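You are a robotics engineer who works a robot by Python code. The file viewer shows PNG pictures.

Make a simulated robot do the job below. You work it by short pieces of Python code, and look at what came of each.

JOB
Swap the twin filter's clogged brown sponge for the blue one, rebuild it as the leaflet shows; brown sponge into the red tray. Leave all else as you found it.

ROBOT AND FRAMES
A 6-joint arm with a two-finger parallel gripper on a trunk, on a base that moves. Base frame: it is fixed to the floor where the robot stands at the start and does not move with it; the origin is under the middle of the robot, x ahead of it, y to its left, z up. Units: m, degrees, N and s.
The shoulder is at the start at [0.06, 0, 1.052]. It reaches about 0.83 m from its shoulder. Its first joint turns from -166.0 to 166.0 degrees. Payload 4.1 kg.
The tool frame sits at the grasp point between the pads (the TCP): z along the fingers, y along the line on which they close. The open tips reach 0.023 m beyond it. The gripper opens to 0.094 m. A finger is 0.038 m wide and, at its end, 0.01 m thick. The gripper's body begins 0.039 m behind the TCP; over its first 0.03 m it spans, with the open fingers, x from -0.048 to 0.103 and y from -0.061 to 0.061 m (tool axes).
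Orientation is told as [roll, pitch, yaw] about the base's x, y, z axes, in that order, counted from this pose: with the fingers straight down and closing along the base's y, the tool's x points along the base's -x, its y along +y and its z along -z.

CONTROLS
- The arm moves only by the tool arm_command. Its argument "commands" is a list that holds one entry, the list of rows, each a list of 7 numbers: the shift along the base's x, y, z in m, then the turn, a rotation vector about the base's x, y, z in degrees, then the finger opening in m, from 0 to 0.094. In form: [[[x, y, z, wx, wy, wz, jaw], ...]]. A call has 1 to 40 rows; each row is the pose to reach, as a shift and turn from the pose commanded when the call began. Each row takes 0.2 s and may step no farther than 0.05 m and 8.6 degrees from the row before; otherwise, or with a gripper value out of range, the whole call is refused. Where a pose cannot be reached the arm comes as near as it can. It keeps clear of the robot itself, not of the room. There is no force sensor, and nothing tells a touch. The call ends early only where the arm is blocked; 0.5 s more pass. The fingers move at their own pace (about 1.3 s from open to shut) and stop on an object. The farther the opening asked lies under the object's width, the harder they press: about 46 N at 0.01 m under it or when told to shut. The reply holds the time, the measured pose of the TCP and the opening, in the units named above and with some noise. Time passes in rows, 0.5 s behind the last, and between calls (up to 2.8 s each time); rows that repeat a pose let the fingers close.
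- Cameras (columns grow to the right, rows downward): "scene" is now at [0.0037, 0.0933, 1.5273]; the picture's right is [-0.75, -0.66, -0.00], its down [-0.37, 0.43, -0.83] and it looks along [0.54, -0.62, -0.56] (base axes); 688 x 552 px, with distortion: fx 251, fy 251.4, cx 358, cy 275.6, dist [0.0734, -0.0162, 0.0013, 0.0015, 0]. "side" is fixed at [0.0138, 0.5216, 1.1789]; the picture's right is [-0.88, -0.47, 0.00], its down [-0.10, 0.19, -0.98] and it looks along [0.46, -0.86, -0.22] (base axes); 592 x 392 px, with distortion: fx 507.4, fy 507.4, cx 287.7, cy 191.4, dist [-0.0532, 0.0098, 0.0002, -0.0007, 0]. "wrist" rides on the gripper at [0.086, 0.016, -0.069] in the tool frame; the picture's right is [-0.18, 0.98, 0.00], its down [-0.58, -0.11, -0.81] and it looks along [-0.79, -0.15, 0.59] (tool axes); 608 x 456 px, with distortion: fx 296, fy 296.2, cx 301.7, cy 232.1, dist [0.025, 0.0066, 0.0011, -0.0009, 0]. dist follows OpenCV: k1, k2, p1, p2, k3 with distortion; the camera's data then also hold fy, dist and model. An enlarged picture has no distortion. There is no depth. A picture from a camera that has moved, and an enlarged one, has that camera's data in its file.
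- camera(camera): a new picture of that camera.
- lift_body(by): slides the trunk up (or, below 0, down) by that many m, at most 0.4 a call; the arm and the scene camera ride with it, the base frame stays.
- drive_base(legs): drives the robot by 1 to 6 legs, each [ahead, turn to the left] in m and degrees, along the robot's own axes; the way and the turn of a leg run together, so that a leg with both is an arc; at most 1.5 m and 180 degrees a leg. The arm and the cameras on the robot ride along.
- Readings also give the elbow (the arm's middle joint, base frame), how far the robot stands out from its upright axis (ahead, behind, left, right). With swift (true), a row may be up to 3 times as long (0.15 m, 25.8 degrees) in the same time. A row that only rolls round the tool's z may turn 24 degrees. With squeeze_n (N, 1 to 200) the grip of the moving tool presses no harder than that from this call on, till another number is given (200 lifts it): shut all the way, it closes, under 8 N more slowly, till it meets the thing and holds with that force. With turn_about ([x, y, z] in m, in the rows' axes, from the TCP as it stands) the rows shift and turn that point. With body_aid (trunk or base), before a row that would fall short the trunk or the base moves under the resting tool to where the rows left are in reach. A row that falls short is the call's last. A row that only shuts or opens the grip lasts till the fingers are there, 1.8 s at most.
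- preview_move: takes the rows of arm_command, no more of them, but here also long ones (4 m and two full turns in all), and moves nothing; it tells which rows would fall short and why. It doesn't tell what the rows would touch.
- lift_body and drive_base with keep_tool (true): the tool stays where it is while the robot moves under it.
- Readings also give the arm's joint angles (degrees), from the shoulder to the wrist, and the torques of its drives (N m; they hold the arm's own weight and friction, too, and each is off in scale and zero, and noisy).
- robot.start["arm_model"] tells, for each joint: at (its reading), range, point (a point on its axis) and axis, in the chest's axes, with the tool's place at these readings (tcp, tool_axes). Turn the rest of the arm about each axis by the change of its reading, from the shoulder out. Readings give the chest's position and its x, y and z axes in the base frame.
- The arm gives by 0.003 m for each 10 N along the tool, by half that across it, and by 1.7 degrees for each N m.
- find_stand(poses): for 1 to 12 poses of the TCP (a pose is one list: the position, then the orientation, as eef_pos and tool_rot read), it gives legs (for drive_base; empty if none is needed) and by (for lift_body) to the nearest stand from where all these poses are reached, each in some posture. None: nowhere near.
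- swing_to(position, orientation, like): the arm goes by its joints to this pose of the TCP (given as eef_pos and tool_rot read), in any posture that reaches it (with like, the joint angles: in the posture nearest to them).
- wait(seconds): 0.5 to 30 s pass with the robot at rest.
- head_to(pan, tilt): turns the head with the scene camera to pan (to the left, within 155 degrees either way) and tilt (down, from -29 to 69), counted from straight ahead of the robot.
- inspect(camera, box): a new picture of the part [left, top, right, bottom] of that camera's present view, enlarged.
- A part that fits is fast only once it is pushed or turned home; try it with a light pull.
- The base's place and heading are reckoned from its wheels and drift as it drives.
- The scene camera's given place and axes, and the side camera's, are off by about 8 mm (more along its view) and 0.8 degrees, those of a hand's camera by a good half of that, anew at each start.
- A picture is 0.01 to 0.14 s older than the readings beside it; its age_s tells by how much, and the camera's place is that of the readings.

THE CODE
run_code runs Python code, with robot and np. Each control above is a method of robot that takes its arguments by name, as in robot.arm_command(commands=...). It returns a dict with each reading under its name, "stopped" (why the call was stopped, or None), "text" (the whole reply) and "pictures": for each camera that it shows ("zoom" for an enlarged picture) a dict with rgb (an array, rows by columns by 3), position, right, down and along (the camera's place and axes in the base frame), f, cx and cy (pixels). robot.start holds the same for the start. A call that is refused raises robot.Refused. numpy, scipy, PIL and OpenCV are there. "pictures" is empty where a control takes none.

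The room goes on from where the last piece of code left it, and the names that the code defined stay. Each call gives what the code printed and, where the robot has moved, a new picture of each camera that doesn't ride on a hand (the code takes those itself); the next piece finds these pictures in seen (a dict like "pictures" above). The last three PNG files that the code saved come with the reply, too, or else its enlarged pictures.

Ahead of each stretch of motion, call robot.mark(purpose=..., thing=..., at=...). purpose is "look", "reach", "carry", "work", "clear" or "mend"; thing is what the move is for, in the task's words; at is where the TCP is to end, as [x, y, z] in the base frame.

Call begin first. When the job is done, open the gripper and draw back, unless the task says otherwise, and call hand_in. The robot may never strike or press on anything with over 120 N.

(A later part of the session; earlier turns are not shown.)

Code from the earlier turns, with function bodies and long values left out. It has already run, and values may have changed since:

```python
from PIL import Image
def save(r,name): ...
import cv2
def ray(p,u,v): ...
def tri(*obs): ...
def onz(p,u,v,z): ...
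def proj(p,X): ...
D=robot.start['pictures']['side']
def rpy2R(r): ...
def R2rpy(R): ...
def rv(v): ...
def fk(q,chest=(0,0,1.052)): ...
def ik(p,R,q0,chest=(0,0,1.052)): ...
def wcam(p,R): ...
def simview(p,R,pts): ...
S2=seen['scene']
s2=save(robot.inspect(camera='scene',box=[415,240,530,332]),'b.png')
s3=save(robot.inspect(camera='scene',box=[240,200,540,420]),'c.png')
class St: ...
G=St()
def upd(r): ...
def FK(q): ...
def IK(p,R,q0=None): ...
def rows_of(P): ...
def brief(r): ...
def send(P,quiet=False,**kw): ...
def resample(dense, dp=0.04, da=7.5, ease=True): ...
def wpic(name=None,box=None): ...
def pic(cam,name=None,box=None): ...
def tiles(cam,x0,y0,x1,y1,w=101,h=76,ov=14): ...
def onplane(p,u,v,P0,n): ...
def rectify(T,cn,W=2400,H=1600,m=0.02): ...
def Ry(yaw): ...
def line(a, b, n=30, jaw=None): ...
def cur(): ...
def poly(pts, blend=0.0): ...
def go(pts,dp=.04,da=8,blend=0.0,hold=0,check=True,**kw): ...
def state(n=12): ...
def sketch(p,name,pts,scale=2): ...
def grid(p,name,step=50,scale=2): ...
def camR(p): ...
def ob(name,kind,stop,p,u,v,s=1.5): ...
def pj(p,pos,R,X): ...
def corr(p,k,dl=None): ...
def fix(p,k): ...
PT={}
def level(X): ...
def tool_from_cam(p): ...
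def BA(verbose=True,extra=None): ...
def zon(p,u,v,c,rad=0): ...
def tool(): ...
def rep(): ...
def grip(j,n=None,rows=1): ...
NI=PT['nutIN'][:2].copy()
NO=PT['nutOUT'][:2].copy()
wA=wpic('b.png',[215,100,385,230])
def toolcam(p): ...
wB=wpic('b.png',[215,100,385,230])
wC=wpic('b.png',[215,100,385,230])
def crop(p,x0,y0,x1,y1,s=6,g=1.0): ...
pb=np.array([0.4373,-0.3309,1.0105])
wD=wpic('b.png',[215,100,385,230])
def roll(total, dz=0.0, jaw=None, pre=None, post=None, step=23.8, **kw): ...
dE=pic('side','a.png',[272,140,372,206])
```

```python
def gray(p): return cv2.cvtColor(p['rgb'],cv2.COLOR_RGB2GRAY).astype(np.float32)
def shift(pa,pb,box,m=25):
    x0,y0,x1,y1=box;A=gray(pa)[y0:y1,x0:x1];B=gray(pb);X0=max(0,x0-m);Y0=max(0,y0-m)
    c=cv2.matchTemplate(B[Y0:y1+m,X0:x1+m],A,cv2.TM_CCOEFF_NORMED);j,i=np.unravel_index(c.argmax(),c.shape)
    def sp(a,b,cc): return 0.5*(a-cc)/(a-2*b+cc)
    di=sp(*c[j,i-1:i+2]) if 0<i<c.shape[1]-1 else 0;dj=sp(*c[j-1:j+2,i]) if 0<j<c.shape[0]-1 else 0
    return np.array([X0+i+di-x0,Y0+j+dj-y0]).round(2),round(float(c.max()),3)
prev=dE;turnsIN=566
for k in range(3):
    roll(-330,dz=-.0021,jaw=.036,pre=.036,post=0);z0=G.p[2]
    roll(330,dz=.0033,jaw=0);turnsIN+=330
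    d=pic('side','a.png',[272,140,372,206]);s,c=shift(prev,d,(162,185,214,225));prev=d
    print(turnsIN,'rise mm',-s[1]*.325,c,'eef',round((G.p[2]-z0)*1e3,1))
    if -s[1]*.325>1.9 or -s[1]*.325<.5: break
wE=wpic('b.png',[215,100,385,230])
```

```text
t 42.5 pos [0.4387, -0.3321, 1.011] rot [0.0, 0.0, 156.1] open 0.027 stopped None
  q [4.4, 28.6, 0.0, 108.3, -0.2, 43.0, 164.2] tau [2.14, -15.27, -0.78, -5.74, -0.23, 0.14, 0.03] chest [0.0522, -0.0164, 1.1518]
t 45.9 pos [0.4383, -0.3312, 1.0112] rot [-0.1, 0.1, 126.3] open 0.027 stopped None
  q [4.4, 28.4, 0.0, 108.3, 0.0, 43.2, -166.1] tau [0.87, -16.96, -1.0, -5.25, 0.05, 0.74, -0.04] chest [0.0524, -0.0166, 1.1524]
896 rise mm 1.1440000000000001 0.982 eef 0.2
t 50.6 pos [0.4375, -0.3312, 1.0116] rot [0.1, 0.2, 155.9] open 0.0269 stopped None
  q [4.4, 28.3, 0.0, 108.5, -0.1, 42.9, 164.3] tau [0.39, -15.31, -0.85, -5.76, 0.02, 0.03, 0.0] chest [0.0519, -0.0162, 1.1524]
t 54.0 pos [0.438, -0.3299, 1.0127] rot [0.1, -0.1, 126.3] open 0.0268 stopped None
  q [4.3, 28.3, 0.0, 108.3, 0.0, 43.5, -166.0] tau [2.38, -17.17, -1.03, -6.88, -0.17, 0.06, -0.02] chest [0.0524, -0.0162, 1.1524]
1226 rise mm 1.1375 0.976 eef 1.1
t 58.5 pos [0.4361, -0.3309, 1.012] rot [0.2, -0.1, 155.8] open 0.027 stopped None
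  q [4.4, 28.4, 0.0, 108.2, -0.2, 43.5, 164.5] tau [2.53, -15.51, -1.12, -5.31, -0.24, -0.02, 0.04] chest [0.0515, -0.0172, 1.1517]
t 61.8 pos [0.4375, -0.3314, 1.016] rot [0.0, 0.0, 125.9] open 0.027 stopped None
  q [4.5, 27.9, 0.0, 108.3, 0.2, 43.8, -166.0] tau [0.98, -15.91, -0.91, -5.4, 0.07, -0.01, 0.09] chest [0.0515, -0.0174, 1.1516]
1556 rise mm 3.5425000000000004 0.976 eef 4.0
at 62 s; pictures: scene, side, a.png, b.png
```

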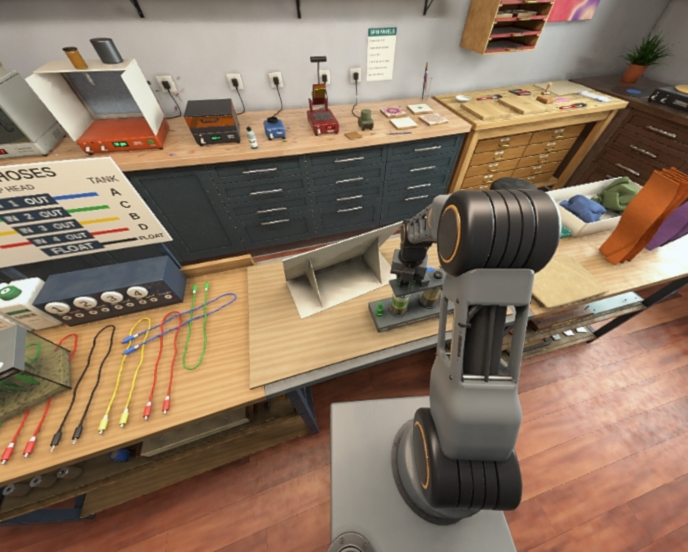

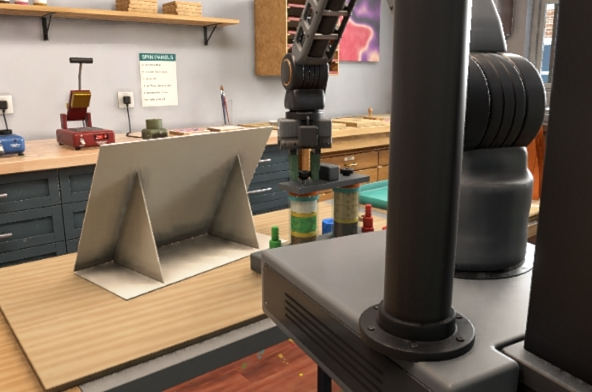

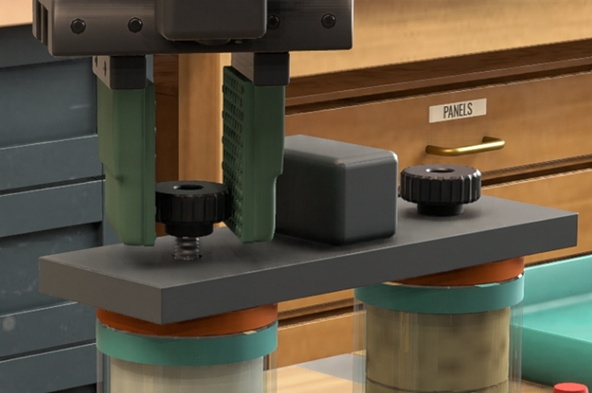

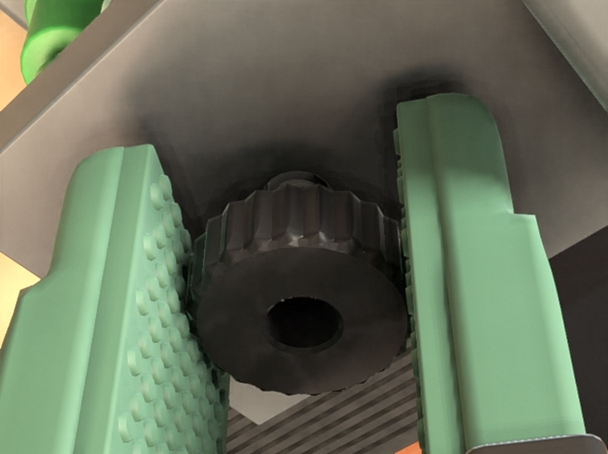

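```python
tv=np.r_[(NI-NO)/np.linalg.norm(NI-NO),0];nv=np.array([tv[1],-tv[0],0]);HN=np.degrees(np.arctan2(nv[1],nv[0]))
def F(a,b,z): return np.r_[NI,0]+a*nv+b*tv+[0,0,z]
def Fi(p): d=np.array(p)-np.r_[NI,0];return np.array([d@nv,d@tv,p[2]]).round(4)
S3=fix(s3,'s');ZM=.811
for n,(u,v) in dict(matFL=(24,456),matBL=(16,176),matFR=(629,283),leafNL=(141,297),strutL=(189,270),strutR=(327,215)).items(): print(n,Fi(onz(S3,u,v,ZM)))
S2z=fix(s2,'s')
for n,(u,v) in dict(t1=(273,290),t2=(441,247),t3=(545,377),t4=(366,428)).items(): print(n,Fi(onz(S2z,u,v,ZM+.024)))
print('blue',Fi(PT['blue']),'rings',Fi(PT['ring1']),Fi(PT['ring2']),'green',Fi(PT['greentip']),'red',Fi(PT['redtip']),'sh',Fi(FK(G.q)[2][1]))
print('chest corners',Fi(onz(fix(S2,'s'),331,403,.96)),Fi(onz(fix(S2,'s'),490,394,.96)))
def Rt(h,th=30):
    # tilted grasp: heading h (from the filter's normal), th below horizontal, camera on top
    a=np.radians(HN+h);t=np.radians(th);f=np.array([np.cos(a),np.sin(a),0]);z=f*np.cos(t)-np.array([0,0,1])*np.sin(t);x=f*np.sin(t)+np.array([0,0,1])*np.cos(t)
    return np.array([x,np.cross(z,x),z]).T
c0=G.c.copy()
for dz in (0,-.1,-.17):
    G.c=c0+[0,0,dz];print('trunk',dz)
    for n,p,h in [('low',F(-.008,0,.89),0),('top',F(-.008,0,1.035),0),('stackLo',F(.013,.205,.845),35),('stackHi',F(.013,.205,.93),35),('mid',F(0,.12,1.03),25),('blue',F(.119,-.205,.861),38),('blueUp',F(.1,-.23,1.04),30),('tray',F(-.03,-.32,.85),10)]:
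        print(' ',n,IK(p,Rt(h),[20,50,0,110,30,-50,160]),IK(p,Rt(h),[20,50,0,110,-30,-50,-160]),IK(p,Rt(h),[20,50,0,110,-150,50,-10]),IK(p,Rt(h),[20,50,0,110,150,50,10]))
G.c=c0
```

```text
matFL [-0.107   0.5148  0.811 ]
matBL [0.3948 0.5108 0.811 ]
matFR [-0.1156 -0.403   0.811 ]
leafNL [0.0816 0.3356 0.811 ]
strutL [0.1084 0.2552 0.811 ]
strutR [0.1499 0.0058 0.811 ]
t1 [ 0.0233 -0.2642  0.835 ]
t2 [ 0.0225 -0.3907  0.835 ]
t3 [-0.0848 -0.3895  0.835 ]
t4 [-0.0845 -0.2615  0.835 ]
blue [ 0.1253 -0.1995  0.843 ] rings [ 0.1602 -0.2809  0.8195] [ 0.1599 -0.352   0.8186] green [0.002  0.0697 0.9082] red [-0.0004 -0.1863  0.9086] sh [-0.4183  0.1262  1.1517]
chest corners [-0.2553  0.2943  0.96  ] [-0.3427 -0.0711  0.96  ]
trunk 0
  low (array([ 12.3,  52.2,   0. , 131.9, -21.2, -64.6, 172. ]), 0.0976) (array([  15.5,   50.5,    0. ,  129.9,  -33. ,  -58.3, -172. ]), 0.1314) (array([  -2.1,   50.1,    0. ,  132.4, -164. ,   59.8,  -13.3]), 0.4095) (array([ 13.6,  51.7,   0. , 131.2, 154.5,  62.6,  -1.5]), 0.0)
  top (array([  7.9,  20.4,   0. , 142.6, -12.5, -44.2, 172. ]), 0.2018) (array([  13.6,   20.7,    0. ,  140.6,  -33.5,  -43.7, -168.2]), 0.0) (array([   0.1,   17.5,    0. ,  140.8, -164. ,   33.6,  -19.9]), 0.3614) (array([ 13.6,  20.7,   0. , 140.6, 146.5,  43.7,  11.8]), 0.0)
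  stackLo (array([-11.8,  61.3,   0. , 123.4, -31.8, -64.7, 172. ]), 0.0803) (array([  -9.1,   59.8,    0. ,  120.8,  -43.8,  -58.4, -172. ]), 0.1368) (array([ -29.7,   58.5,    0. ,  125.7, -164. ,   59.8,  -17.4]), 0.5237) (array([-10.8,  60.9,   0. , 122.6, 144.4,  62.8,  -2.4]), 0.0)
  stackHi (array([-13. ,  44.7,   0. , 133.2, -29.5, -59.8, 172. ]), 0.1456) (array([ -10.1,   43.5,    0. ,  130.6,  -42.4,  -54.5, -172. ]), 0.0558) (array([ -28.8,   40. ,    0. ,  134. , -164. ,   48. ,  -20.7]), 0.5068) (array([-10.8,  43.9,   0. , 131.4, 141.5,  56.3,   3.3]), 0.0)
  mid (array([ -3.7,  22.4,   0. , 144. , -26. , -50.4, 172. ]), 0.2459) (array([   1.7,   21.9,    0. ,  140.2,  -48.5,  -47. , -164.5]), 0.0) (array([ -16.2,   16.1,    0. ,  141.7, -164. ,   29.7,  -25.7]), 0.4835) (array([  1.7,  21.9,   0. , 140.1, 131.4,  47. ,  15.5]), 0.0)
  blue (array([ 29.7,  72.1,   0. ,  79.8, -62.9, -48.5, 172. ]), 0.634) (array([  33.1,   85.9,    0. ,   44. , -110.5,  -66.8, -124. ]), 0.0) (array([  33.1,   85.9,    0. ,   44. , -110.5,  -66.8, -124. ]), 0.0) (array([33.1, 85.9,  0. , 44. , 69.5, 66.8, 56.1]), 0.0)
  blueUp (array([ 30.6,  46. ,   0. ,  97.9, -53.3, -44.1, 172. ]), 0.7294) (array([  35.8,   57.2,    0. ,   67.5, -110.2,  -64.6, -116.9]), 0.0) (array([  35.8,   57.2,    0. ,   67.5, -110.2,  -64.6, -116.9]), 0.0) (array([35.8, 57.2,  0. , 67.4, 69.8, 64.6, 63.1]), 0.0)
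  tray (array([ 47.3,  69.5,   0. ,  89.2, -56.4, -50.2, 172. ]), 0.4794) (array([  50.8,   75. ,    0. ,   71.1,  -95. ,  -56.4, -140. ]), 0.0) (array([  50.8,   75. ,    0. ,   71.1,  -95. ,  -56.4, -140. ]), 0.0) (array([50.8, 75. ,  0. , 71.1, 84.9, 56.4, 40. ]), 0.0)
trunk -0.1
  low (array([  9.7,  30.7,   0. , 140.7, -16.3, -52.9, 172. ]), 0.1699) (array([  14. ,   30.1,    0. ,  138.8,  -31.5,  -49.9, -172. ]), 0.0223) (array([  -0.8,   27.4,    0. ,  139.7, -164. ,   42.9,  -17.7]), 0.3819) (array([ 13.6,  30.3,   0. , 139.1, 150.4,  50.6,   6. ]), 0.0)
  top (array([  4.7,   0.2,   0. , 141. ,  -4.6, -20.9, 172. ]), 0.243) (array([  13.6,    1.8,    0. ,  139.2,  -52.8,  -28.6, -144.7]), 0.0) (array([   2.4,   -0.8,    0. ,  138.4, -164. ,   12.4,  -23.7]), 0.3025) (array([ 13.6,   1.8,   0. , 139.2, 127.2,  28.6,  35.4]), 0.0)
  stackLo (array([-13.4,  41.6,   0. , 134.6, -28.9, -58.5, 172. ]), 0.1601) (array([ -10.3,   40.6,    0. ,  132. ,  -42.1,  -53.6, -172. ]), 0.0376) (array([ -28.6,   36.7,    0. ,  135. , -164. ,   45.4,  -21.4]), 0.5022) (array([-10.8,  40.9,   0. , 132.6, 140.7,  54.8,   4.8]), 0.0)
  stackHi (array([-16.6,  23.6,   0. , 140.4, -22.6, -47.3, 172. ]), 0.25) (array([ -10.8,   23.6,    0. ,  136.7,  -46.9,  -45.2, -163.5]), 0.0) (array([ -27. ,   18.5,    0. ,  137.8, -164. ,   28.4,  -25.4]), 0.4654) (array([-10.8,  23.6,   0. , 136.7, 133.1,  45.2,  16.5]), 0.0)
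  mid (array([-10.2,  -0.1,   0. , 143.8, -12.8, -25.2, 172. ]), 0.3439) (array([   1.7,    3. ,    0. ,  139. ,  -68.1,  -36.2, -138.7]), 0.0) (array([ -13.6,   -2.2,    0. ,  139. , -164. ,    7.8,  -29.5]), 0.4214) (array([  1.7,   3. ,   0. , 139. , 111.9,  36.2,  41.3]), 0.0)
  blue (array([ 29.5,  57.7,   0. ,  90.2, -61.4, -48.4, 172. ]), 0.697) (array([  33.1,   69.9,    0. ,   57.4, -111.5,  -67.7, -121.3]), 0.0) (array([  33.1,   69.9,    0. ,   57.4, -111.5,  -67.7, -121.3]), 0.0) (array([33.1, 69.9,  0. , 57.4, 68.5, 67.7, 58.7]), 0.0)
  blueUp (array([ 28.4,  33.3,   0. , 101.8, -46.7, -36.7, 172. ]), 0.8444) (array([  35.8,   48.3,    0. ,   65.7, -114.4,  -68.7, -106.2]), 0.0) (array([  35.8,   48.3,    0. ,   65.7, -114.4,  -68.7, -106.2]), 0.0) (array([35.8, 48.3,  0. , 65.7, 65.6, 68.7, 73.8]), 0.0)
  tray (array([ 46.8,  54.3,   0. , 100.1, -54.4, -49. , 172. ]), 0.547) (array([  50.8,   59.9,    0. ,   80.9,  -98.4,  -57. , -133.9]), 0.0) (array([  50.8,   59.9,    0. ,   80.9,  -98.4,  -57. , -133.9]), 0.0) (array([50.8, 59.9,  0. , 80.9, 81.5, 57. , 46.2]), 0.0)
trunk -0.17
  low (array([  6.8,  14.8,   0. , 143. , -10.2, -38.6, 172. ]), 0.2162) (array([  13.6,   15.5,    0. ,  140.9,  -36.7,  -39.7, -164. ]), 0.0) (array([   0.6,   12.4,    0. ,  140.8, -164. ,   28.2,  -21. ]), 0.348) (array([ 13.6,  15.5,   0. , 140.9, 143.3,  39.7,  16. ]), 0.0)
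  top (array([  4. ,  -9.5,   0. , 135.7,  -1.3,  -5.4, 172. ]), 0.2516) (array([  13.6,   -7.6,    0. ,  134.3,  -80.4,  -22.8, -114.2]), 0.0) (array([  13.6,   -7.6,    0. ,  134.3,  -80.4,  -22.8, -114.2]), 0.0) (array([ 13.6,  -7.6,   0. , 134.3,  99.5,  22.8,  65.9]), 0.0)
  stackLo (array([-15.9,  26.8,   0. , 139.7, -24.1, -49.9, 172. ]), 0.2341) (array([ -10.8,   26.6,    0. ,  136.3,  -45.1,  -47. , -166.1]), 0.0) (array([ -27.3,   21.5,    0. ,  137.7, -164. ,   31.5,  -24.8]), 0.4732) (array([-10.8,  26.6,   0. , 136.3, 134.9,  47. ,  14. ]), 0.0)
  stackHi (array([-20.4,   8.6,   0. , 141.1, -14.6, -31.6, 172. ]), 0.3126) (array([ -10.8,   10.6,    0. ,  136.6,  -58.9,  -37.2, -147.6]), 0.0) (array([ -25.4,    5.7,    0. ,  136.7, -164. ,   14. ,  -28. ]), 0.4245) (array([-10.8,  10.6,   0. , 136.6, 121.1,  37.2,  32.4]), 0.0)
  mid (array([-12.3, -10.9,   0. , 138.5,  -6.6,  -7.3, 172. ]), 0.3736) (array([   1.7,   -6.7,    0. ,  134.4,  -88.4,  -33.2, -114.1]), 0.0) (array([   1.7,   -6.7,    0. ,  134.4,  -88.4,  -33.2, -114.1]), 0.0) (array([  1.7,  -6.7,   0. , 134.4,  91.5,  33.2,  65.9]), 0.0)
  blue (array([ 28.9,  48.4,   0. ,  95.5, -59.1, -46.9, 172. ]), 0.764) (array([  33.1,   61.4,    0. ,   60.9, -113.3,  -69.6, -116.4]), 0.0) (array([  33.1,   61.4,    0. ,   60.9, -113.3,  -69.6, -116.4]), 0.0) (array([33.1, 61.4,  0. , 60.9, 66.7, 69.6, 63.6]), 0.0)
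  blueUp (array([ 25.6,  25.3,   0. , 101.5, -38.7, -26.3, 172. ]), 0.9272) (array([  35.8,   44.5,    0. ,   60.2, -117.4,  -72.8,  -97.3]), 0.0) (array([  35.8,   44.5,    0. ,   60.2, -117.4,  -72.8,  -97.3]), 0.0) (array([35.8, 44.5,  0. , 60.2, 62.6, 72.7, 82.7]), 0.0)
  tray (array([ 45.9,  44.1,   0. , 105.5, -51.7, -46.5, 172. ]), 0.6166) (array([  50.8,   50.8,    0. ,   84.1, -102.2,  -58.1, -126.9]), 0.0) (array([  50.8,   50.8,    0. ,   84.1, -102.2,  -58.1, -126.9]), 0.0) (array([50.8, 50.8,  0. , 84.1, 77.8, 58.1, 53.1]), 0.0)
at 62 s; pictures: none, as the robot has not moved
```

```python
N1=F(-.078,.25,0);N2=F(-.078,.305,0)
robot.mark(purpose='carry',thing='IN-side nut',at=[N1[0],N1[1],.837])
p0=G.cp.copy();print(p0)
go([(p0+[0,0,.035],Ry(126),0),(F(-.06,.19,1.03),Ry(45),0),(N1+[0,0,.92],Ry(0),0),(N1+[0,0,.842],Ry(-12),0)],blend=.025,dp=.035)
rep()
c=proj(fix(D,'d'),G.p);print(c)
dN=pic('side','a.png',[int(c[0])-50,min(int(c[1])-25,325),int(c[0])+50,min(int(c[1])-25,325)+66]);wN=wpic('b.png',[215,100,385,230])
```

```text
[ 0.4373 -0.3309  1.0156]
t 66.2 pos [0.4622, -0.0708, 0.8407] rot [0.0, 0.1, -12.2] open 0.027 stopped None
  q [-32.3, 46.8, 0.0, 120.5, 0.1, 12.8, 9.1] tau [0.54, -16.27, -1.07, -2.34, 0.15, 0.04, -0.02] chest [0.0515, -0.0174, 1.1517]
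  err mm [-0.  -0.4 -1.3] deg [ 0.02  0.1  -0.2 ]
  tool [ 0.4605 -0.07    0.8419] [  0.03   0.12 -12.35] off mm [-1.7  0.4 -0.1]
[216. 300.]
at 66 s; pictures: scene, side, a.png, b.png
```

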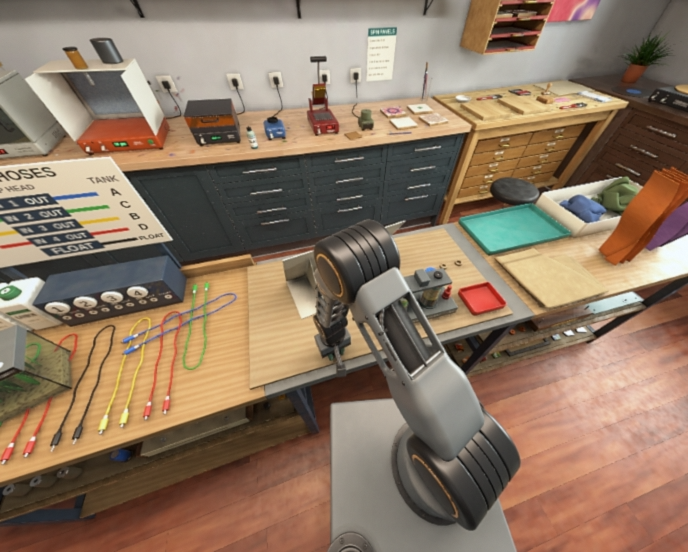

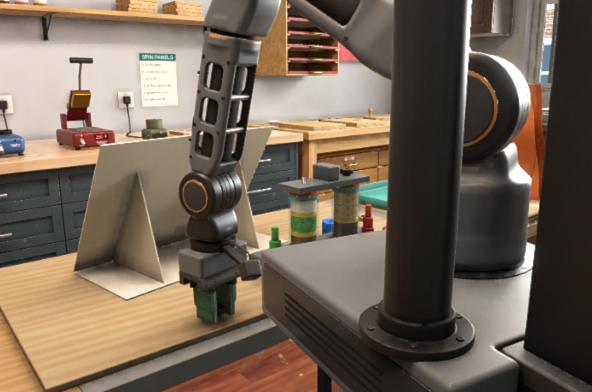

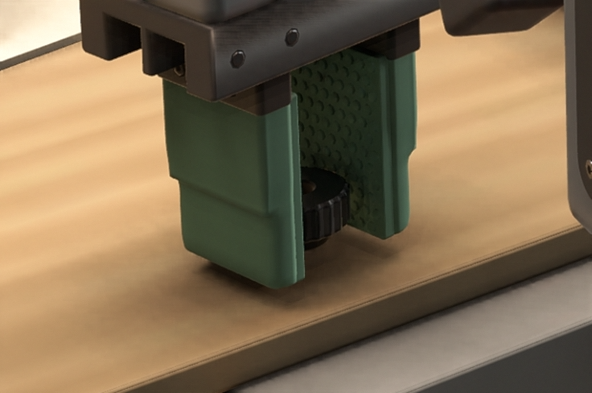

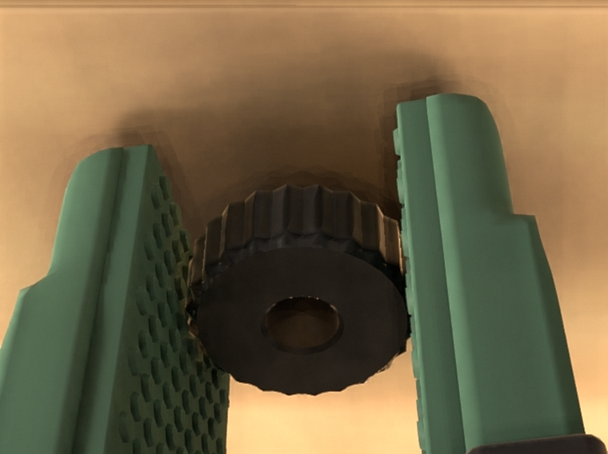

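```python
go([(N1+[0,0,.8375],G.cR,0)]);rep()
dN2=pic('side','c.png',[166,275,266,341])
robot.mark(purpose='clear',thing='IN-side nut',at=[N1[0],N1[1],.9])
grip(.042);N1R=G.cR.copy();N1p=G.cp.copy()
robot.mark(purpose='reach',thing='OUT-side nut',at=[*NO,1.010])
go([(N1+[0,0,.90],Ry(-25),.042),(F(-.06,.2,1.06),Ry(-80),.042),(F(-.01,-.08,1.07),Ry(-190),.04),(np.r_[NO,1.042],Ry(-218),.04)],blend=.03,dp=.04,da=8.4)
r5=G.r;rep()
w5=wpic('b.png',[215,60,385,190]);d7=pic('side','a.png',[290,135,390,201])
```

```text
t 66.6 pos [0.4617, -0.0706, 0.8357] rot [0.0, 0.2, -12.1] open 0.027 stopped None
  q [-32.2, 47.6, 0.0, 120.0, 0.1, 12.5, 8.9] tau [0.63, -15.83, -0.84, -2.82, 0.07, 0.06, 0.04] chest [0.0517, -0.0174, 1.1516]
  err mm [-0.5 -0.2 -1.8] deg [ 0.04  0.2  -0.1 ]
  tool [ 0.4609 -0.0716  0.8376] [  0.07   0.09 -12.25] off mm [-1.3 -1.2  0.1]
t 67.6 pos [0.4619, -0.0727, 0.8377] rot [0.0, 0.2, -12.1] open 0.0422 stopped None
  q [-32.1, 47.6, 0.0, 120.1, 0.1, 12.4, 8.8] tau [0.79, -15.62, -1.05, -2.52, 0.05, 0.11, 0.06] chest [0.0515, -0.0173, 1.1516]
  err mm [-0.3 -2.3  0.2] deg [ 0.04  0.2  -0.1 ]
t 74.2 pos [0.3919, -0.4408, 1.0426] rot [-0.2, -0.1, 142.1] open 0.0405 stopped None
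  q [17.8, 32.2, 0.0, 95.6, 0.2, 52.3, 164.7] tau [0.51, -16.88, -1.25, -6.07, 0.04, 0.02, -0.04] chest [0.0514, -0.0176, 1.1516]
  err mm [ 0.5 -1.8  0.6] deg [ 0.22 -0.04  0.1 ]
  tool [ 0.3919 -0.4399  1.0426] [ -0.17  -0.11 142.06] off mm [ 0.5 -0.9  0.6]
at 74 s; pictures: scene, side, c.png, b.png, a.png
```

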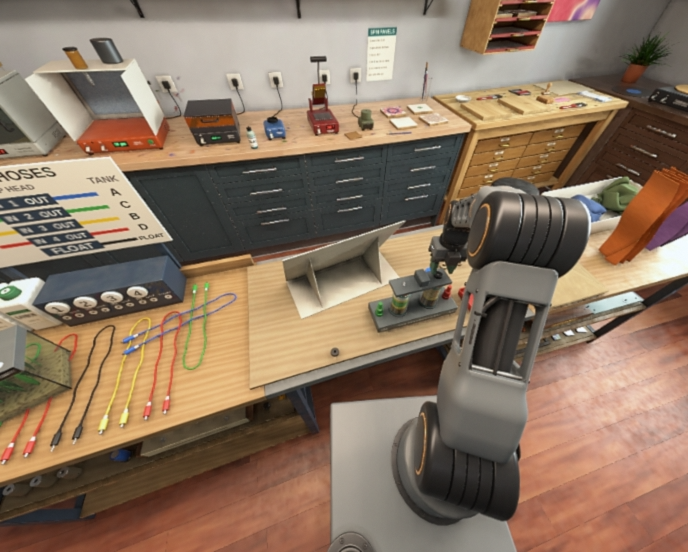

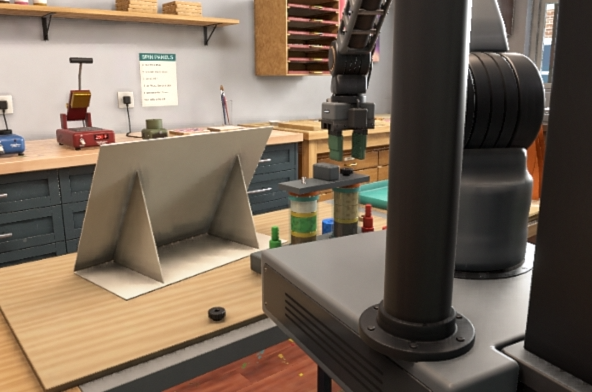

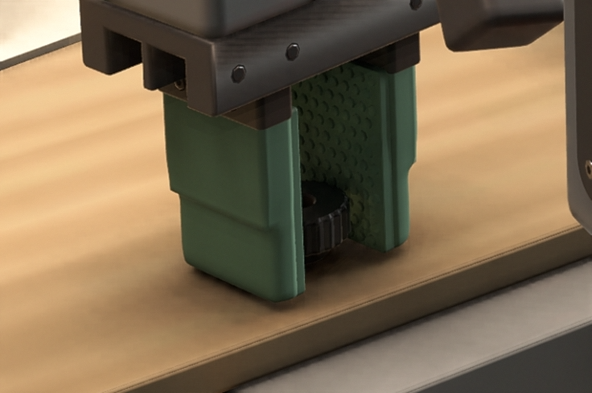

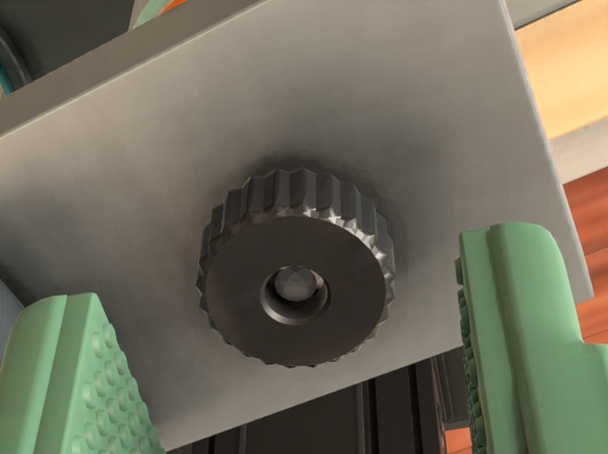

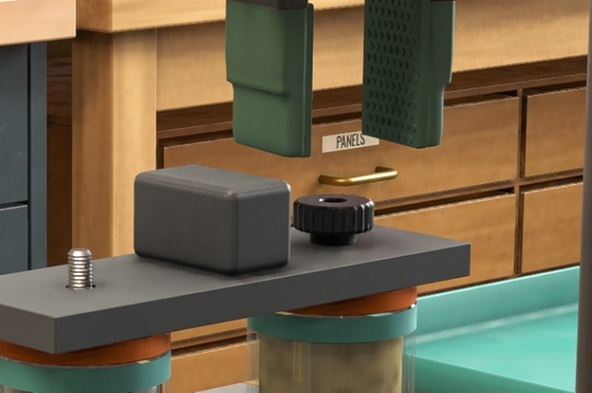

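```python
ob('nutIN','w','wA',wA,303.5,326);ob('nutIN','w','wB',wB,304,326.5);ob('nutOUT','w','w5',w5,294,295)
ob('bOUTnear','w','w5',w5,593,297);ob('nutOUT','d','d',d7,333,200)
BA(extra=level)
print(onz(fix(w5,'w'),294,295,PT['nutOUT'][2]),onz(toolcam(w5),294,295,1.0426-PT['nutOUT'][2]),onz(toolcam(wA),303.5,326,1.0078-PT['nutOUT'][2]))
```

```text
w [ 0.43  5.61 -7.92  0.15  0.02  0.17]
s [ 2.67 -0.6  -1.12  0.11  0.39 -0.68]
d [-0.88 -1.11 -2.51 -0.16 -0.02  0.52]
sd w [0.4  0.56 0.87 0.18 0.14 0.12] e [ 0.0007  0.0269 -0.0479  0.0391  0.0214] cost 18.7 189 110
bINfar [ 0.4797 -0.3092  0.9835] [0.4 0.4 0.7]
bINfarB [ 0.4798 -0.3091  0.9722] [0.4 0.5 0.9]
bINnear [ 0.4231 -0.285   0.9836] [0.4 0.4 0.7]
bINnearB [ 0.423  -0.285   0.9719] [0.4 0.4 0.8]
bOUTfar [ 0.4036 -0.4832  0.9835] [1.  1.1 0.7]
bOUTnear [ 0.3484 -0.4597  0.9833] [0.6 0.6 0.7]
blue [ 0.4742 -0.5621  0.8455] [0.9 1.2 1.7]
greentip [ 0.4656 -0.2676  0.9099] [1.2 1.6 1.4]
leafNL [ 0.6408 -0.0551  0.8143] [2.1 2.  1.9]
leafNR [ 0.5421 -0.462   0.8143] [1.  1.1 1.9]
nutIN [ 0.4369 -0.3307  0.9984] [0.3 0.3 0.6]
nutOUT [ 0.3916 -0.4377  0.9985] [0.4 0.5 0.6]
redtip [ 0.3644 -0.5015  0.9103] [0.8 1.  1.1]
ring1 [ 0.4747 -0.6501  0.8223] [1.2 1.7 2.1]
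ring2 [ 0.4469 -0.7152  0.8213] [1.9 2.  3. ]
[('nutIN', 'w4', array([-0.3,  1.7])), ('bOUTnear', 'w1', array([-2.3,  0.7])), ('bOUTfar', 's', array([-0.3, -1.9]))]
[ 0.  -0.5  0.2 -0.3  0.1  0.9 -0.6 -0.1 -0.1 -0.2  0.4  0.2  0.1 -0.1 -0.   0.4 -0.   0.   0.  -0.2]
{'w1': [-0.23, 0.05, 0.22, 0.02, -0.02, 0.02], 'w2': [0.01, 0.07, -0.01, -0.02, 0.01, 0.02], 'w3': [-0.07, 0.1, 0.13, -0.0, -0.01, -0.01], 'w4': [-0.35, 0.13, -0.06, -0.0, -0.03, -0.01], 'w5': [0.16, -0.03, 0.03, 0.0, 0.01, 0.01], 'wA': [0.41, -0.22, -0.03, 0.02, 0.03, 0.0], 'wB': [-0.15, 0.02, 0.0, -0.0, -0.01, -0.0]}
[ 0.3918 -0.4375  0.9985] [-0.0015 -0.0018  0.0441] [-0.     -0.0001  0.0093]
at 74 s; pictures: none, as the robot has not moved
```

```python
NI=PT['nutIN'][:2].copy();NO=np.array([.3916,-.4374]);ZM=.813
tv=np.r_[(NI-NO)/np.linalg.norm(NI-NO),0];nv=np.array([tv[1],-tv[0],0]);HN=np.degrees(np.arctan2(nv[1],nv[0]));print(HN,np.linalg.norm(NI-NO))
robot.mark(purpose='reach',thing='OUT-side nut',at=[*NO,1.0095])
go([(np.r_[NO,1.028],G.cR,.038),(np.r_[NO,1.0095],G.cR,.038)],dp=.015)
grip(0,25);rep()
w6=wpic('c.png',[215,100,385,230]);print(onz(toolcam(w6),303.5,318,.011))
robot.mark(purpose='work',thing='OUT-side nut',at=[*NO,1.017])
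turnsOUT=0;prev=None
for k in range(5):
    if k: roll(-330,dz=-.0018,jaw=.036,pre=.036,post=0)
    roll(330,dz=.003,jaw=0);turnsOUT+=330
    d=pic('side','a.png',[290,135,390,201])
    if prev is not None:
        s,c=shift(prev,d,(315,175,352,215));print(turnsOUT,'rise mm',-s[1]*.35,c)
        if -s[1]*.35>1.9 or -s[1]*.35<.5: break
    elif G.r['joint torques'][6]<-.3 or G.o<.02: break
    prev=d
w7=wpic('b.png',[215,100,385,230])
```

```text
-23.003576974593916 0.11590215545770206
t 75.4 pos [0.3907, -0.4387, 1.0079] rot [0.2, 0.0, 142.1] open 0.0377 stopped None
  q [17.7, 35.4, 0.0, 96.9, -0.2, 47.7, 165.0] tau [0.37, -16.86, -1.15, -5.83, 0.11, 0.01, 0.08] chest [0.0514, -0.0174, 1.1516]
  err mm [-0.9 -1.3 -1.6] deg [-0.16  0.12  0.1 ]
t 76.4 pos [0.3917, -0.4365, 1.0078] rot [0.1, 0.0, 142.2] open 0.0262 stopped None
  q [17.7, 35.5, 0.0, 96.9, -0.2, 47.7, 165.0] tau [1.88, -17.49, -1.11, -6.05, -0.34, -0.08, 0.09] chest [0.0516, -0.0172, 1.1516]
  err mm [ 0.1  0.9 -1.7] deg [-0.08  0.06  0.2 ]
  tool [ 0.3914 -0.4369  1.0089] [  0.14   0.02 142.06] off mm [-0.2  0.5 -0.6]
[-0.0004 -0.0001  0.011 ]
t 79.6 pos [0.3921, -0.4366, 1.0098] rot [0.3, -0.3, 111.9] open 0.0262 stopped None
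  q [17.6, 35.4, 0.0, 96.7, -0.1, 48.2, -164.8] tau [0.64, -20.75, -1.21, -7.69, 0.11, 0.16, 0.1] chest [0.0518, -0.0177, 1.1516]
t 84.6 pos [0.3918, -0.4374, 1.0096] rot [0.2, -0.1, 141.9] open 0.0262 stopped None
  q [17.7, 35.2, 0.0, 97.0, -0.1, 47.8, 165.1] tau [2.02, -16.97, -1.28, -6.09, -0.31, -0.11, 0.07] chest [0.0516, -0.0172, 1.1516]
t 87.8 pos [0.3917, -0.4369, 1.0122] rot [0.1, -0.2, 112.0] open 0.0262 stopped None
  q [17.6, 35.1, 0.0, 96.8, -0.2, 48.4, -164.8] tau [1.87, -19.65, -1.09, -7.6, -0.2, -0.19, 0.02] chest [0.0517, -0.0174, 1.1516]
660 rise mm 0.4795 0.777
at 88 s; pictures: scene, side, c.png, a.png, b.png
```

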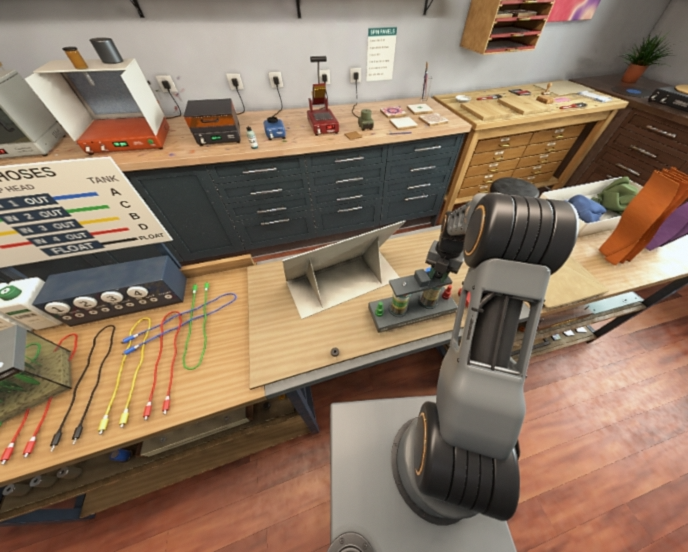

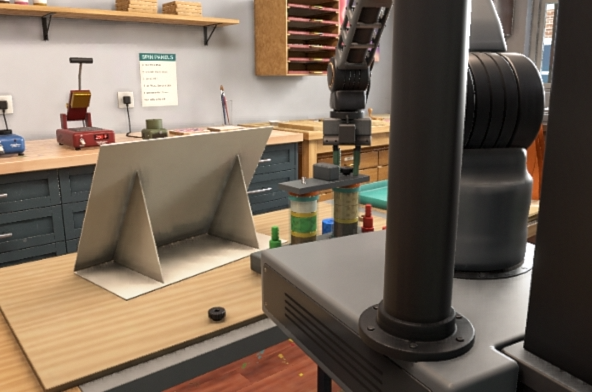

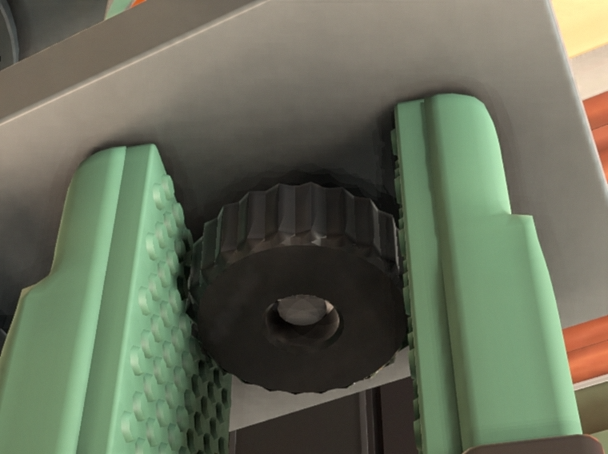

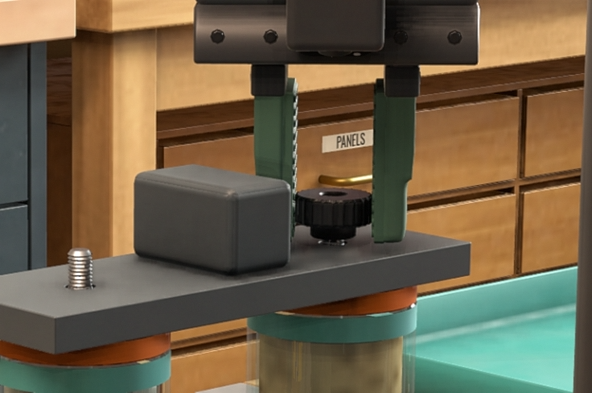

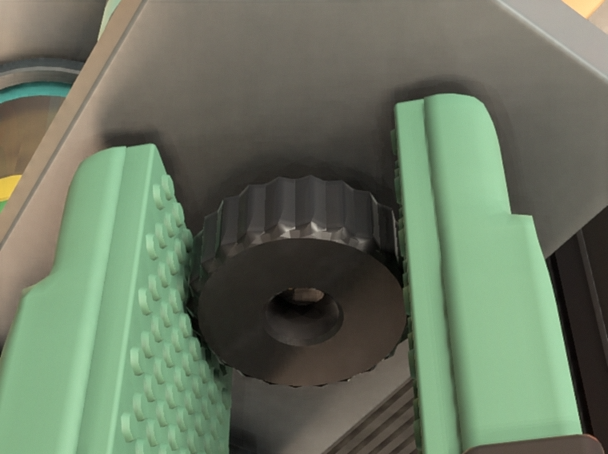

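```python
prev=d;y0=189
for k in range(3):
    roll(-330,dz=-.0019,jaw=.036,pre=.036,post=0)
    roll(330,dz=.003,jaw=0);turnsOUT+=330
    d=pic('side','a.png',[290,135,390,201])
    s,c=shift(prev,d,(316,y0,352,y0+16));prev=d;y0+=int(round(s[1]));print(turnsOUT,'rise mm',-s[1]*.35,c)
    if -s[1]*.35>1.9: break
w7=wpic('b.png',[215,100,385,230]);print(G.cp)
```

```text
t 92.8 pos [0.392, -0.4367, 1.0121] rot [0.2, 0.0, 142.0] open 0.0262 stopped None
  q [17.6, 34.9, 0.0, 97.0, -0.2, 48.0, 165.0] tau [0.66, -17.18, -1.09, -5.82, 0.12, 0.02, 0.05] chest [0.0514, -0.0175, 1.1516]
t 96.1 pos [0.3917, -0.4384, 1.0131] rot [-0.1, -0.3, 112.0] open 0.0262 stopped None
  q [17.6, 34.8, 0.0, 96.9, 0.1, 48.5, -165.2] tau [2.76, -19.71, -1.24, -8.08, -0.13, 0.17, 0.0] chest [0.0519, -0.0176, 1.1516]
990 rise mm 1.1515 0.949
t 100.9 pos [0.3926, -0.4372, 1.0129] rot [0.2, -0.1, 141.9] open 0.0262 stopped None
  q [17.5, 35.1, 0.0, 96.6, -0.2, 48.4, 165.2] tau [0.94, -16.69, -0.96, -6.59, 0.29, 0.17, 0.02] chest [0.0513, -0.0176, 1.1516]
t 104.2 pos [0.3933, -0.4387, 1.0135] rot [0.1, -0.1, 112.1] open 0.0262 stopped None
  q [17.6, 35.0, 0.0, 96.5, 0.0, 48.7, -165.2] tau [0.75, -19.61, -1.49, -7.21, 0.03, -0.02, -0.04] chest [0.0516, -0.0177, 1.1516]
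1320 rise mm 1.1095 0.951
t 109.1 pos [0.3929, -0.4383, 1.014] rot [-0.1, -0.1, 141.7] open 0.0262 stopped None
  q [17.7, 34.8, 0.0, 96.8, 0.1, 48.4, 165.1] tau [0.27, -16.68, -1.02, -5.82, 0.11, 0.04, 0.09] chest [0.0514, -0.0174, 1.1516]
t 112.4 pos [0.3919, -0.4381, 1.0164] rot [0.1, -0.3, 111.9] open 0.0262 stopped None
  q [17.7, 34.7, 0.0, 96.5, 0.1, 49.1, -165.1] tau [0.85, -17.79, -1.06, -5.6, -0.16, 0.05, 0.11] chest [0.0515, -0.0175, 1.1516]
1650 rise mm 1.918 0.922
[ 0.3916 -0.4374  1.017 ]
at 112 s; pictures: scene, side, a.png, b.png
```

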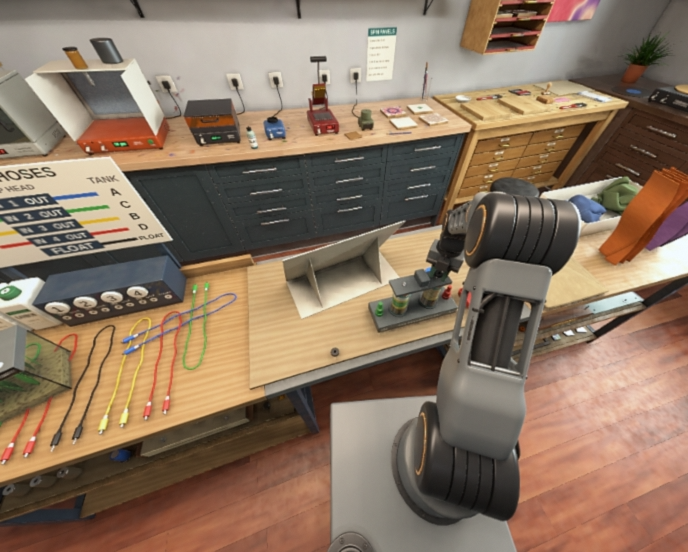

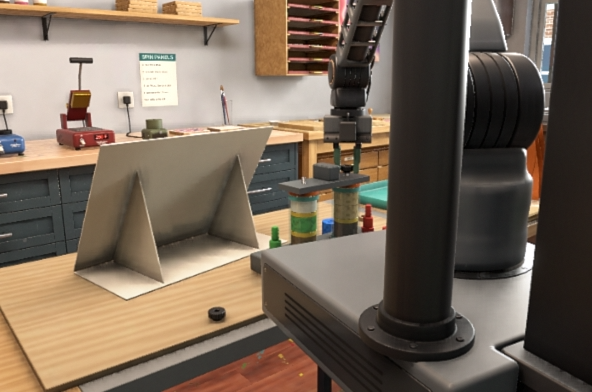

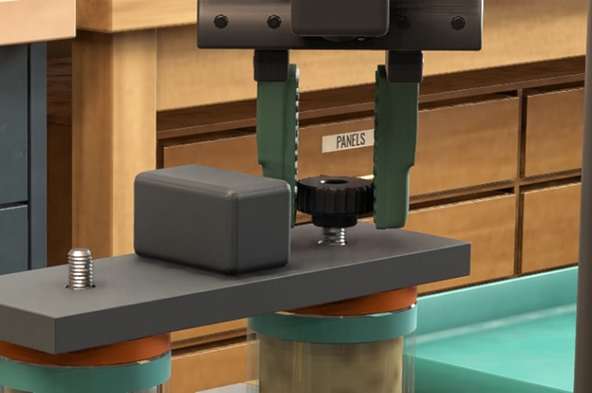

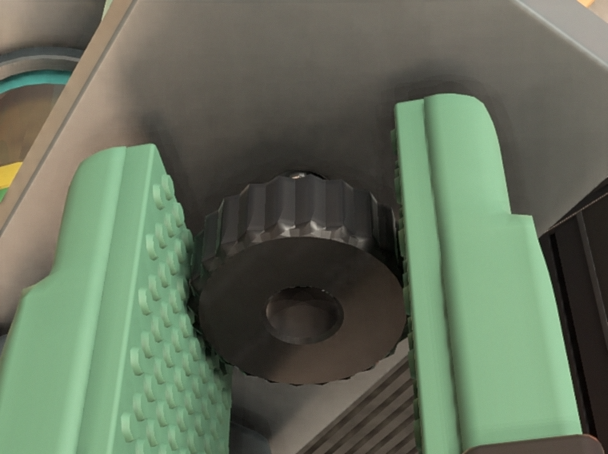

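```python
robot.mark(purpose='carry',thing='OUT-side nut',at=[N2[0],N2[1],.840])
p0=G.cp.copy()
go([(p0+[0,0,.005],G.cR,0)])
d=pic('side',None,[290,135,390,201]);s,c=shift(prev,d,(316,y0,352,y0+16));print('rise',-s[1]*.35,c)
assert -s[1]*.35>3
N2=F(-.075,.305,0)
go([(p0+[0,0,.05],Ry(112),0),(F(-.04,.05,1.065),Ry(100),0),(F(-.07,.27,1.0),Ry(85),0),(N2+[0,0,.89],Ry(67),0),(N2+[0,0,.8402],Ry(67),0)],blend=.03,dp=.035)
rep();dN3=pic('side','c.png',[140,285,240,351])
robot.mark(purpose='clear',thing='OUT-side nut',at=[N2[0],N2[1],.9])
grip(.042);N2R=G.cR.copy();N2p=G.cp.copy()
BC=np.r_[(NI+NO)/2,0]
robot.mark(purpose='reach',thing='bridge',at=[BC[0],BC[1],1.011])
go([(N2+[0,0,.90],Ry(62),.042),(F(-.06,.22,1.06),Ry(30),.045),(F(0,-.03,1.075),Ry(HN),.05),(BC+[0,0,1.05],Ry(HN),.05)],blend=.03,dp=.04)
r8=G.r;rep()
w8=wpic('b.png',[130,20,480,260]);d8=pic('side','a.png',[275,135,375,201])
```

```text
t 112.9 pos [0.3917, -0.4386, 1.0222] rot [0.0, -0.3, 111.8] open 0.0262 stopped None
  q [17.6, 34.3, 0.0, 96.1, 0.1, 49.8, -164.9] tau [0.85, -17.28, -0.85, -6.45, 0.03, 0.17, 0.03] chest [0.0515, -0.0174, 1.1516]
  err mm [ 0.1 -1.2  0.2] deg [ 0.28  0.11 -0.2 ]
rise 5.0295 0.938
t 116.9 pos [0.4837, -0.0221, 0.8386] rot [0.1, 0.2, 67.1] open 0.0262 stopped None
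  q [-39.8, 48.7, 0.0, 115.4, -0.3, 16.1, -62.4] tau [0.49, -16.44, -1.06, -2.56, -0.01, 0.19, 0.06] chest [0.0513, -0.0173, 1.1517]
  err mm [-3.3 -1.4 -1.6] deg [-0.15  0.17  0.1 ]
  tool [ 0.4847 -0.0208  0.8391] [ 0.09  0.11 67.11] off mm [-2.4 -0.2 -1.1]
t 117.9 pos [0.4835, -0.0223, 0.8384] rot [0.1, 0.2, 67.1] open 0.0425 stopped None
  q [-39.8, 48.7, 0.0, 115.4, -0.3, 16.0, -62.4] tau [0.55, -15.97, -1.01, -3.13, 0.12, 0.14, 0.06] chest [0.0515, -0.0173, 1.1516]
  err mm [-3.5 -1.6 -1.8] deg [-0.15  0.17  0.1 ]
t 121.8 pos [0.4139, -0.3831, 1.0495] rot [0.2, -0.3, -23.1] open 0.0495 stopped None
  q [11.5, 26.9, 0.0, 102.6, 0.4, 50.4, -23.9] tau [0.68, -14.82, -1.02, -6.23, 0.17, 0.23, 0.05] chest [0.0514, -0.0174, 1.1516]
  err mm [-0.3  1.  -0.5] deg [ 0.07 -0.35 -0.1 ]
  tool [ 0.412  -0.3849  1.0495] [  0.25  -0.21 -23.24] off mm [-2.2 -0.8 -0.5]
at 122 s; pictures: scene, side, c.png, b.png, a.png
```

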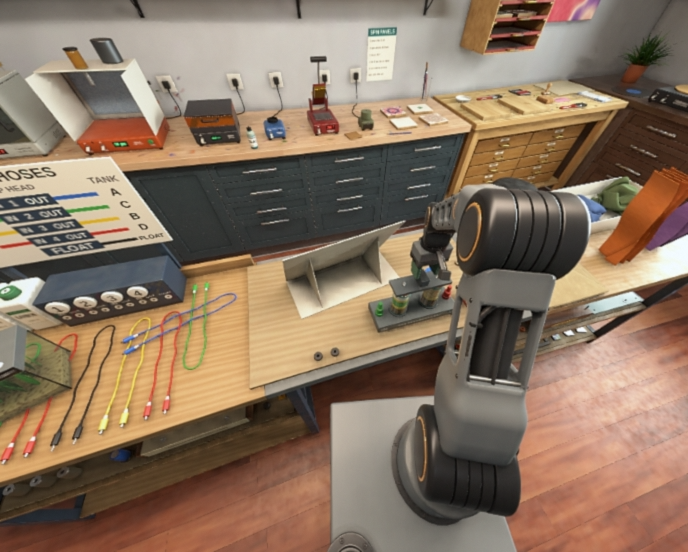

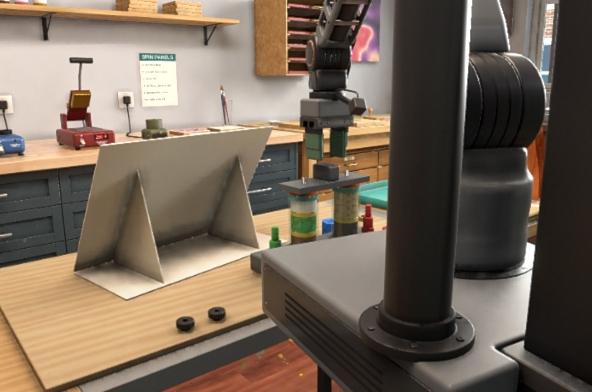

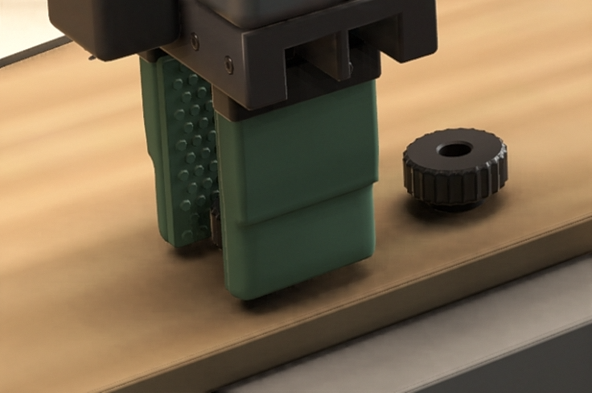

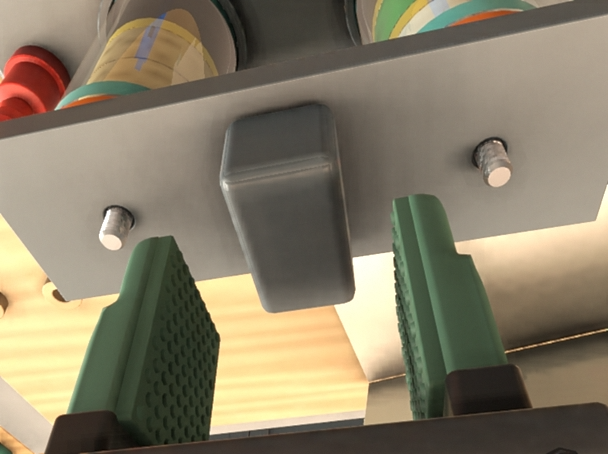

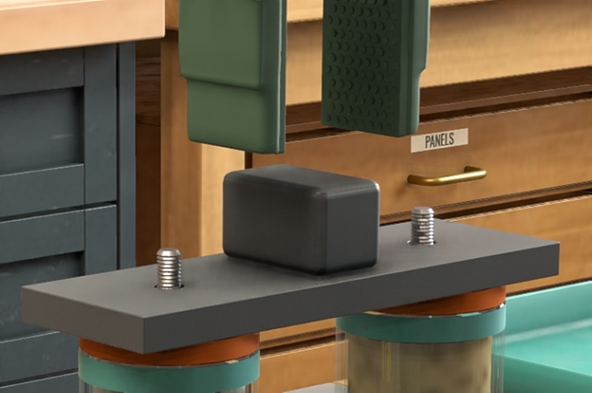

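```python
print('rod top z',zon(fix(d8,'d'),169,252,NI),zon(fix(d8,'d'),422,210,NO),'handle top',zon(fix(d8,'d'),300,178,BC),'bridge',zon(fix(d8,'d'),169,287,NI))
ZR=.9962
T=toolcam(w8)
for dz in (-.001,0,.001):
    a=onz(T,498,177,1.0495-ZR+dz);b=onz(T,110.5,242,1.0495-ZR+dz);print(a,b,(a+b)/2,np.linalg.norm(a-b),np.degrees(np.arctan2((a-b)[0],(a-b)[1])))
print(onz(fix(w8,'w'),498,177,ZR),onz(fix(w8,'w'),110.5,242,ZR))
for uv in [(224,184),(336,164),(266,312),(354,299)]: print(onz(T,*uv,1.0495-1.010))
```

```text
rod top z 0.9948 0.9948 handle top 1.0126 bridge 0.9833
[0.0001 0.0565 0.0523] [-0.0003 -0.0577  0.0523] [-0.0001 -0.0006  0.0523] 0.11420070052324548 0.2006849219114146
[-0.0006  0.0568  0.0533] [-0.001  -0.0583  0.0533] [-0.0008  -0.00075  0.0533 ] 0.11510069504568599 0.19911572147902712
[-0.0013  0.0571  0.0543] [-0.0016 -0.0589  0.0543] [-0.00145 -0.0009   0.0543 ] 0.1160003879303858 0.14817840975853908
[ 0.4355 -0.3328  0.9962] [ 0.3901 -0.4385  0.9962]
[ 0.0196 -0.0143  0.0395]
[0.0197 0.0138 0.0395]
[-0.0261 -0.0145  0.0395]
[-0.0257  0.0136  0.0395]
at 122 s; pictures: none, as the robot has not moved
```

```python
pb=BC+.0008*nv-.0005*tv
go([(pb+[0,0,1.03],G.cR,.046),(pb+[0,0,1.0115],G.cR,.044)],dp=.015)
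grip(0,30);rep()
w9=wpic('c.png',[100,60,500,300]);w9L=wpic(None,[110,170,220,252]);w9R=wpic(None,[410,120,520,202])
robot.mark(purpose='carry',thing='bridge',at=list(F(0,.46,.853)))
go([(pb+[0,0,1.0175],G.cR,0)],dp=.004)
d9=pic('side','a.png',[275,135,375,201]);w10=wpic('b.png',[100,60,500,300])
```

```text
t 123.2 pos [0.4152, -0.385, 1.01] rot [0.3, -0.2, -23.1] open 0.044 stopped None
  q [11.5, 31.4, 0.0, 103.4, 0.4, 45.2, -24.0] tau [0.59, -15.6, -1.13, -5.56, 0.09, 0.09, 0.01] chest [0.0515, -0.0175, 1.1516]
  err mm [ 0.4 -0.2 -1.5] deg [ 0.2 -0.3 -0.1]
t 124.4 pos [0.4148, -0.3854, 1.0098] rot [0.2, -0.3, -23.1] open 0.0297 stopped None
  q [11.5, 31.4, 0.0, 103.4, 0.4, 45.0, -24.0] tau [1.04, -15.96, -1.27, -5.57, 0.02, 0.14, 0.06] chest [0.0514, -0.0174, 1.1516]
  err mm [ 0.  -0.6 -1.7] deg [ 0.07 -0.35 -0.1 ]
  tool [ 0.4132 -0.3854  1.0114] [  0.3   -0.21 -23.25] off mm [-1.5 -0.5 -0.1]
t 125.4 pos [0.4155, -0.3847, 1.016] rot [0.2, -0.2, -23.1] open 0.0295 stopped None
  q [11.5, 30.9, 0.0, 103.1, 0.3, 46.0, -24.0] tau [0.56, -17.67, -1.05, -6.21, 0.12, 0.11, 0.07] chest [0.0515, -0.0175, 1.1516]
  err mm [ 0.7  0.1 -1.5] deg [ 0.11 -0.26 -0.1 ]
at 125 s; pictures: scene, side, c.png, a.png, b.png
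```

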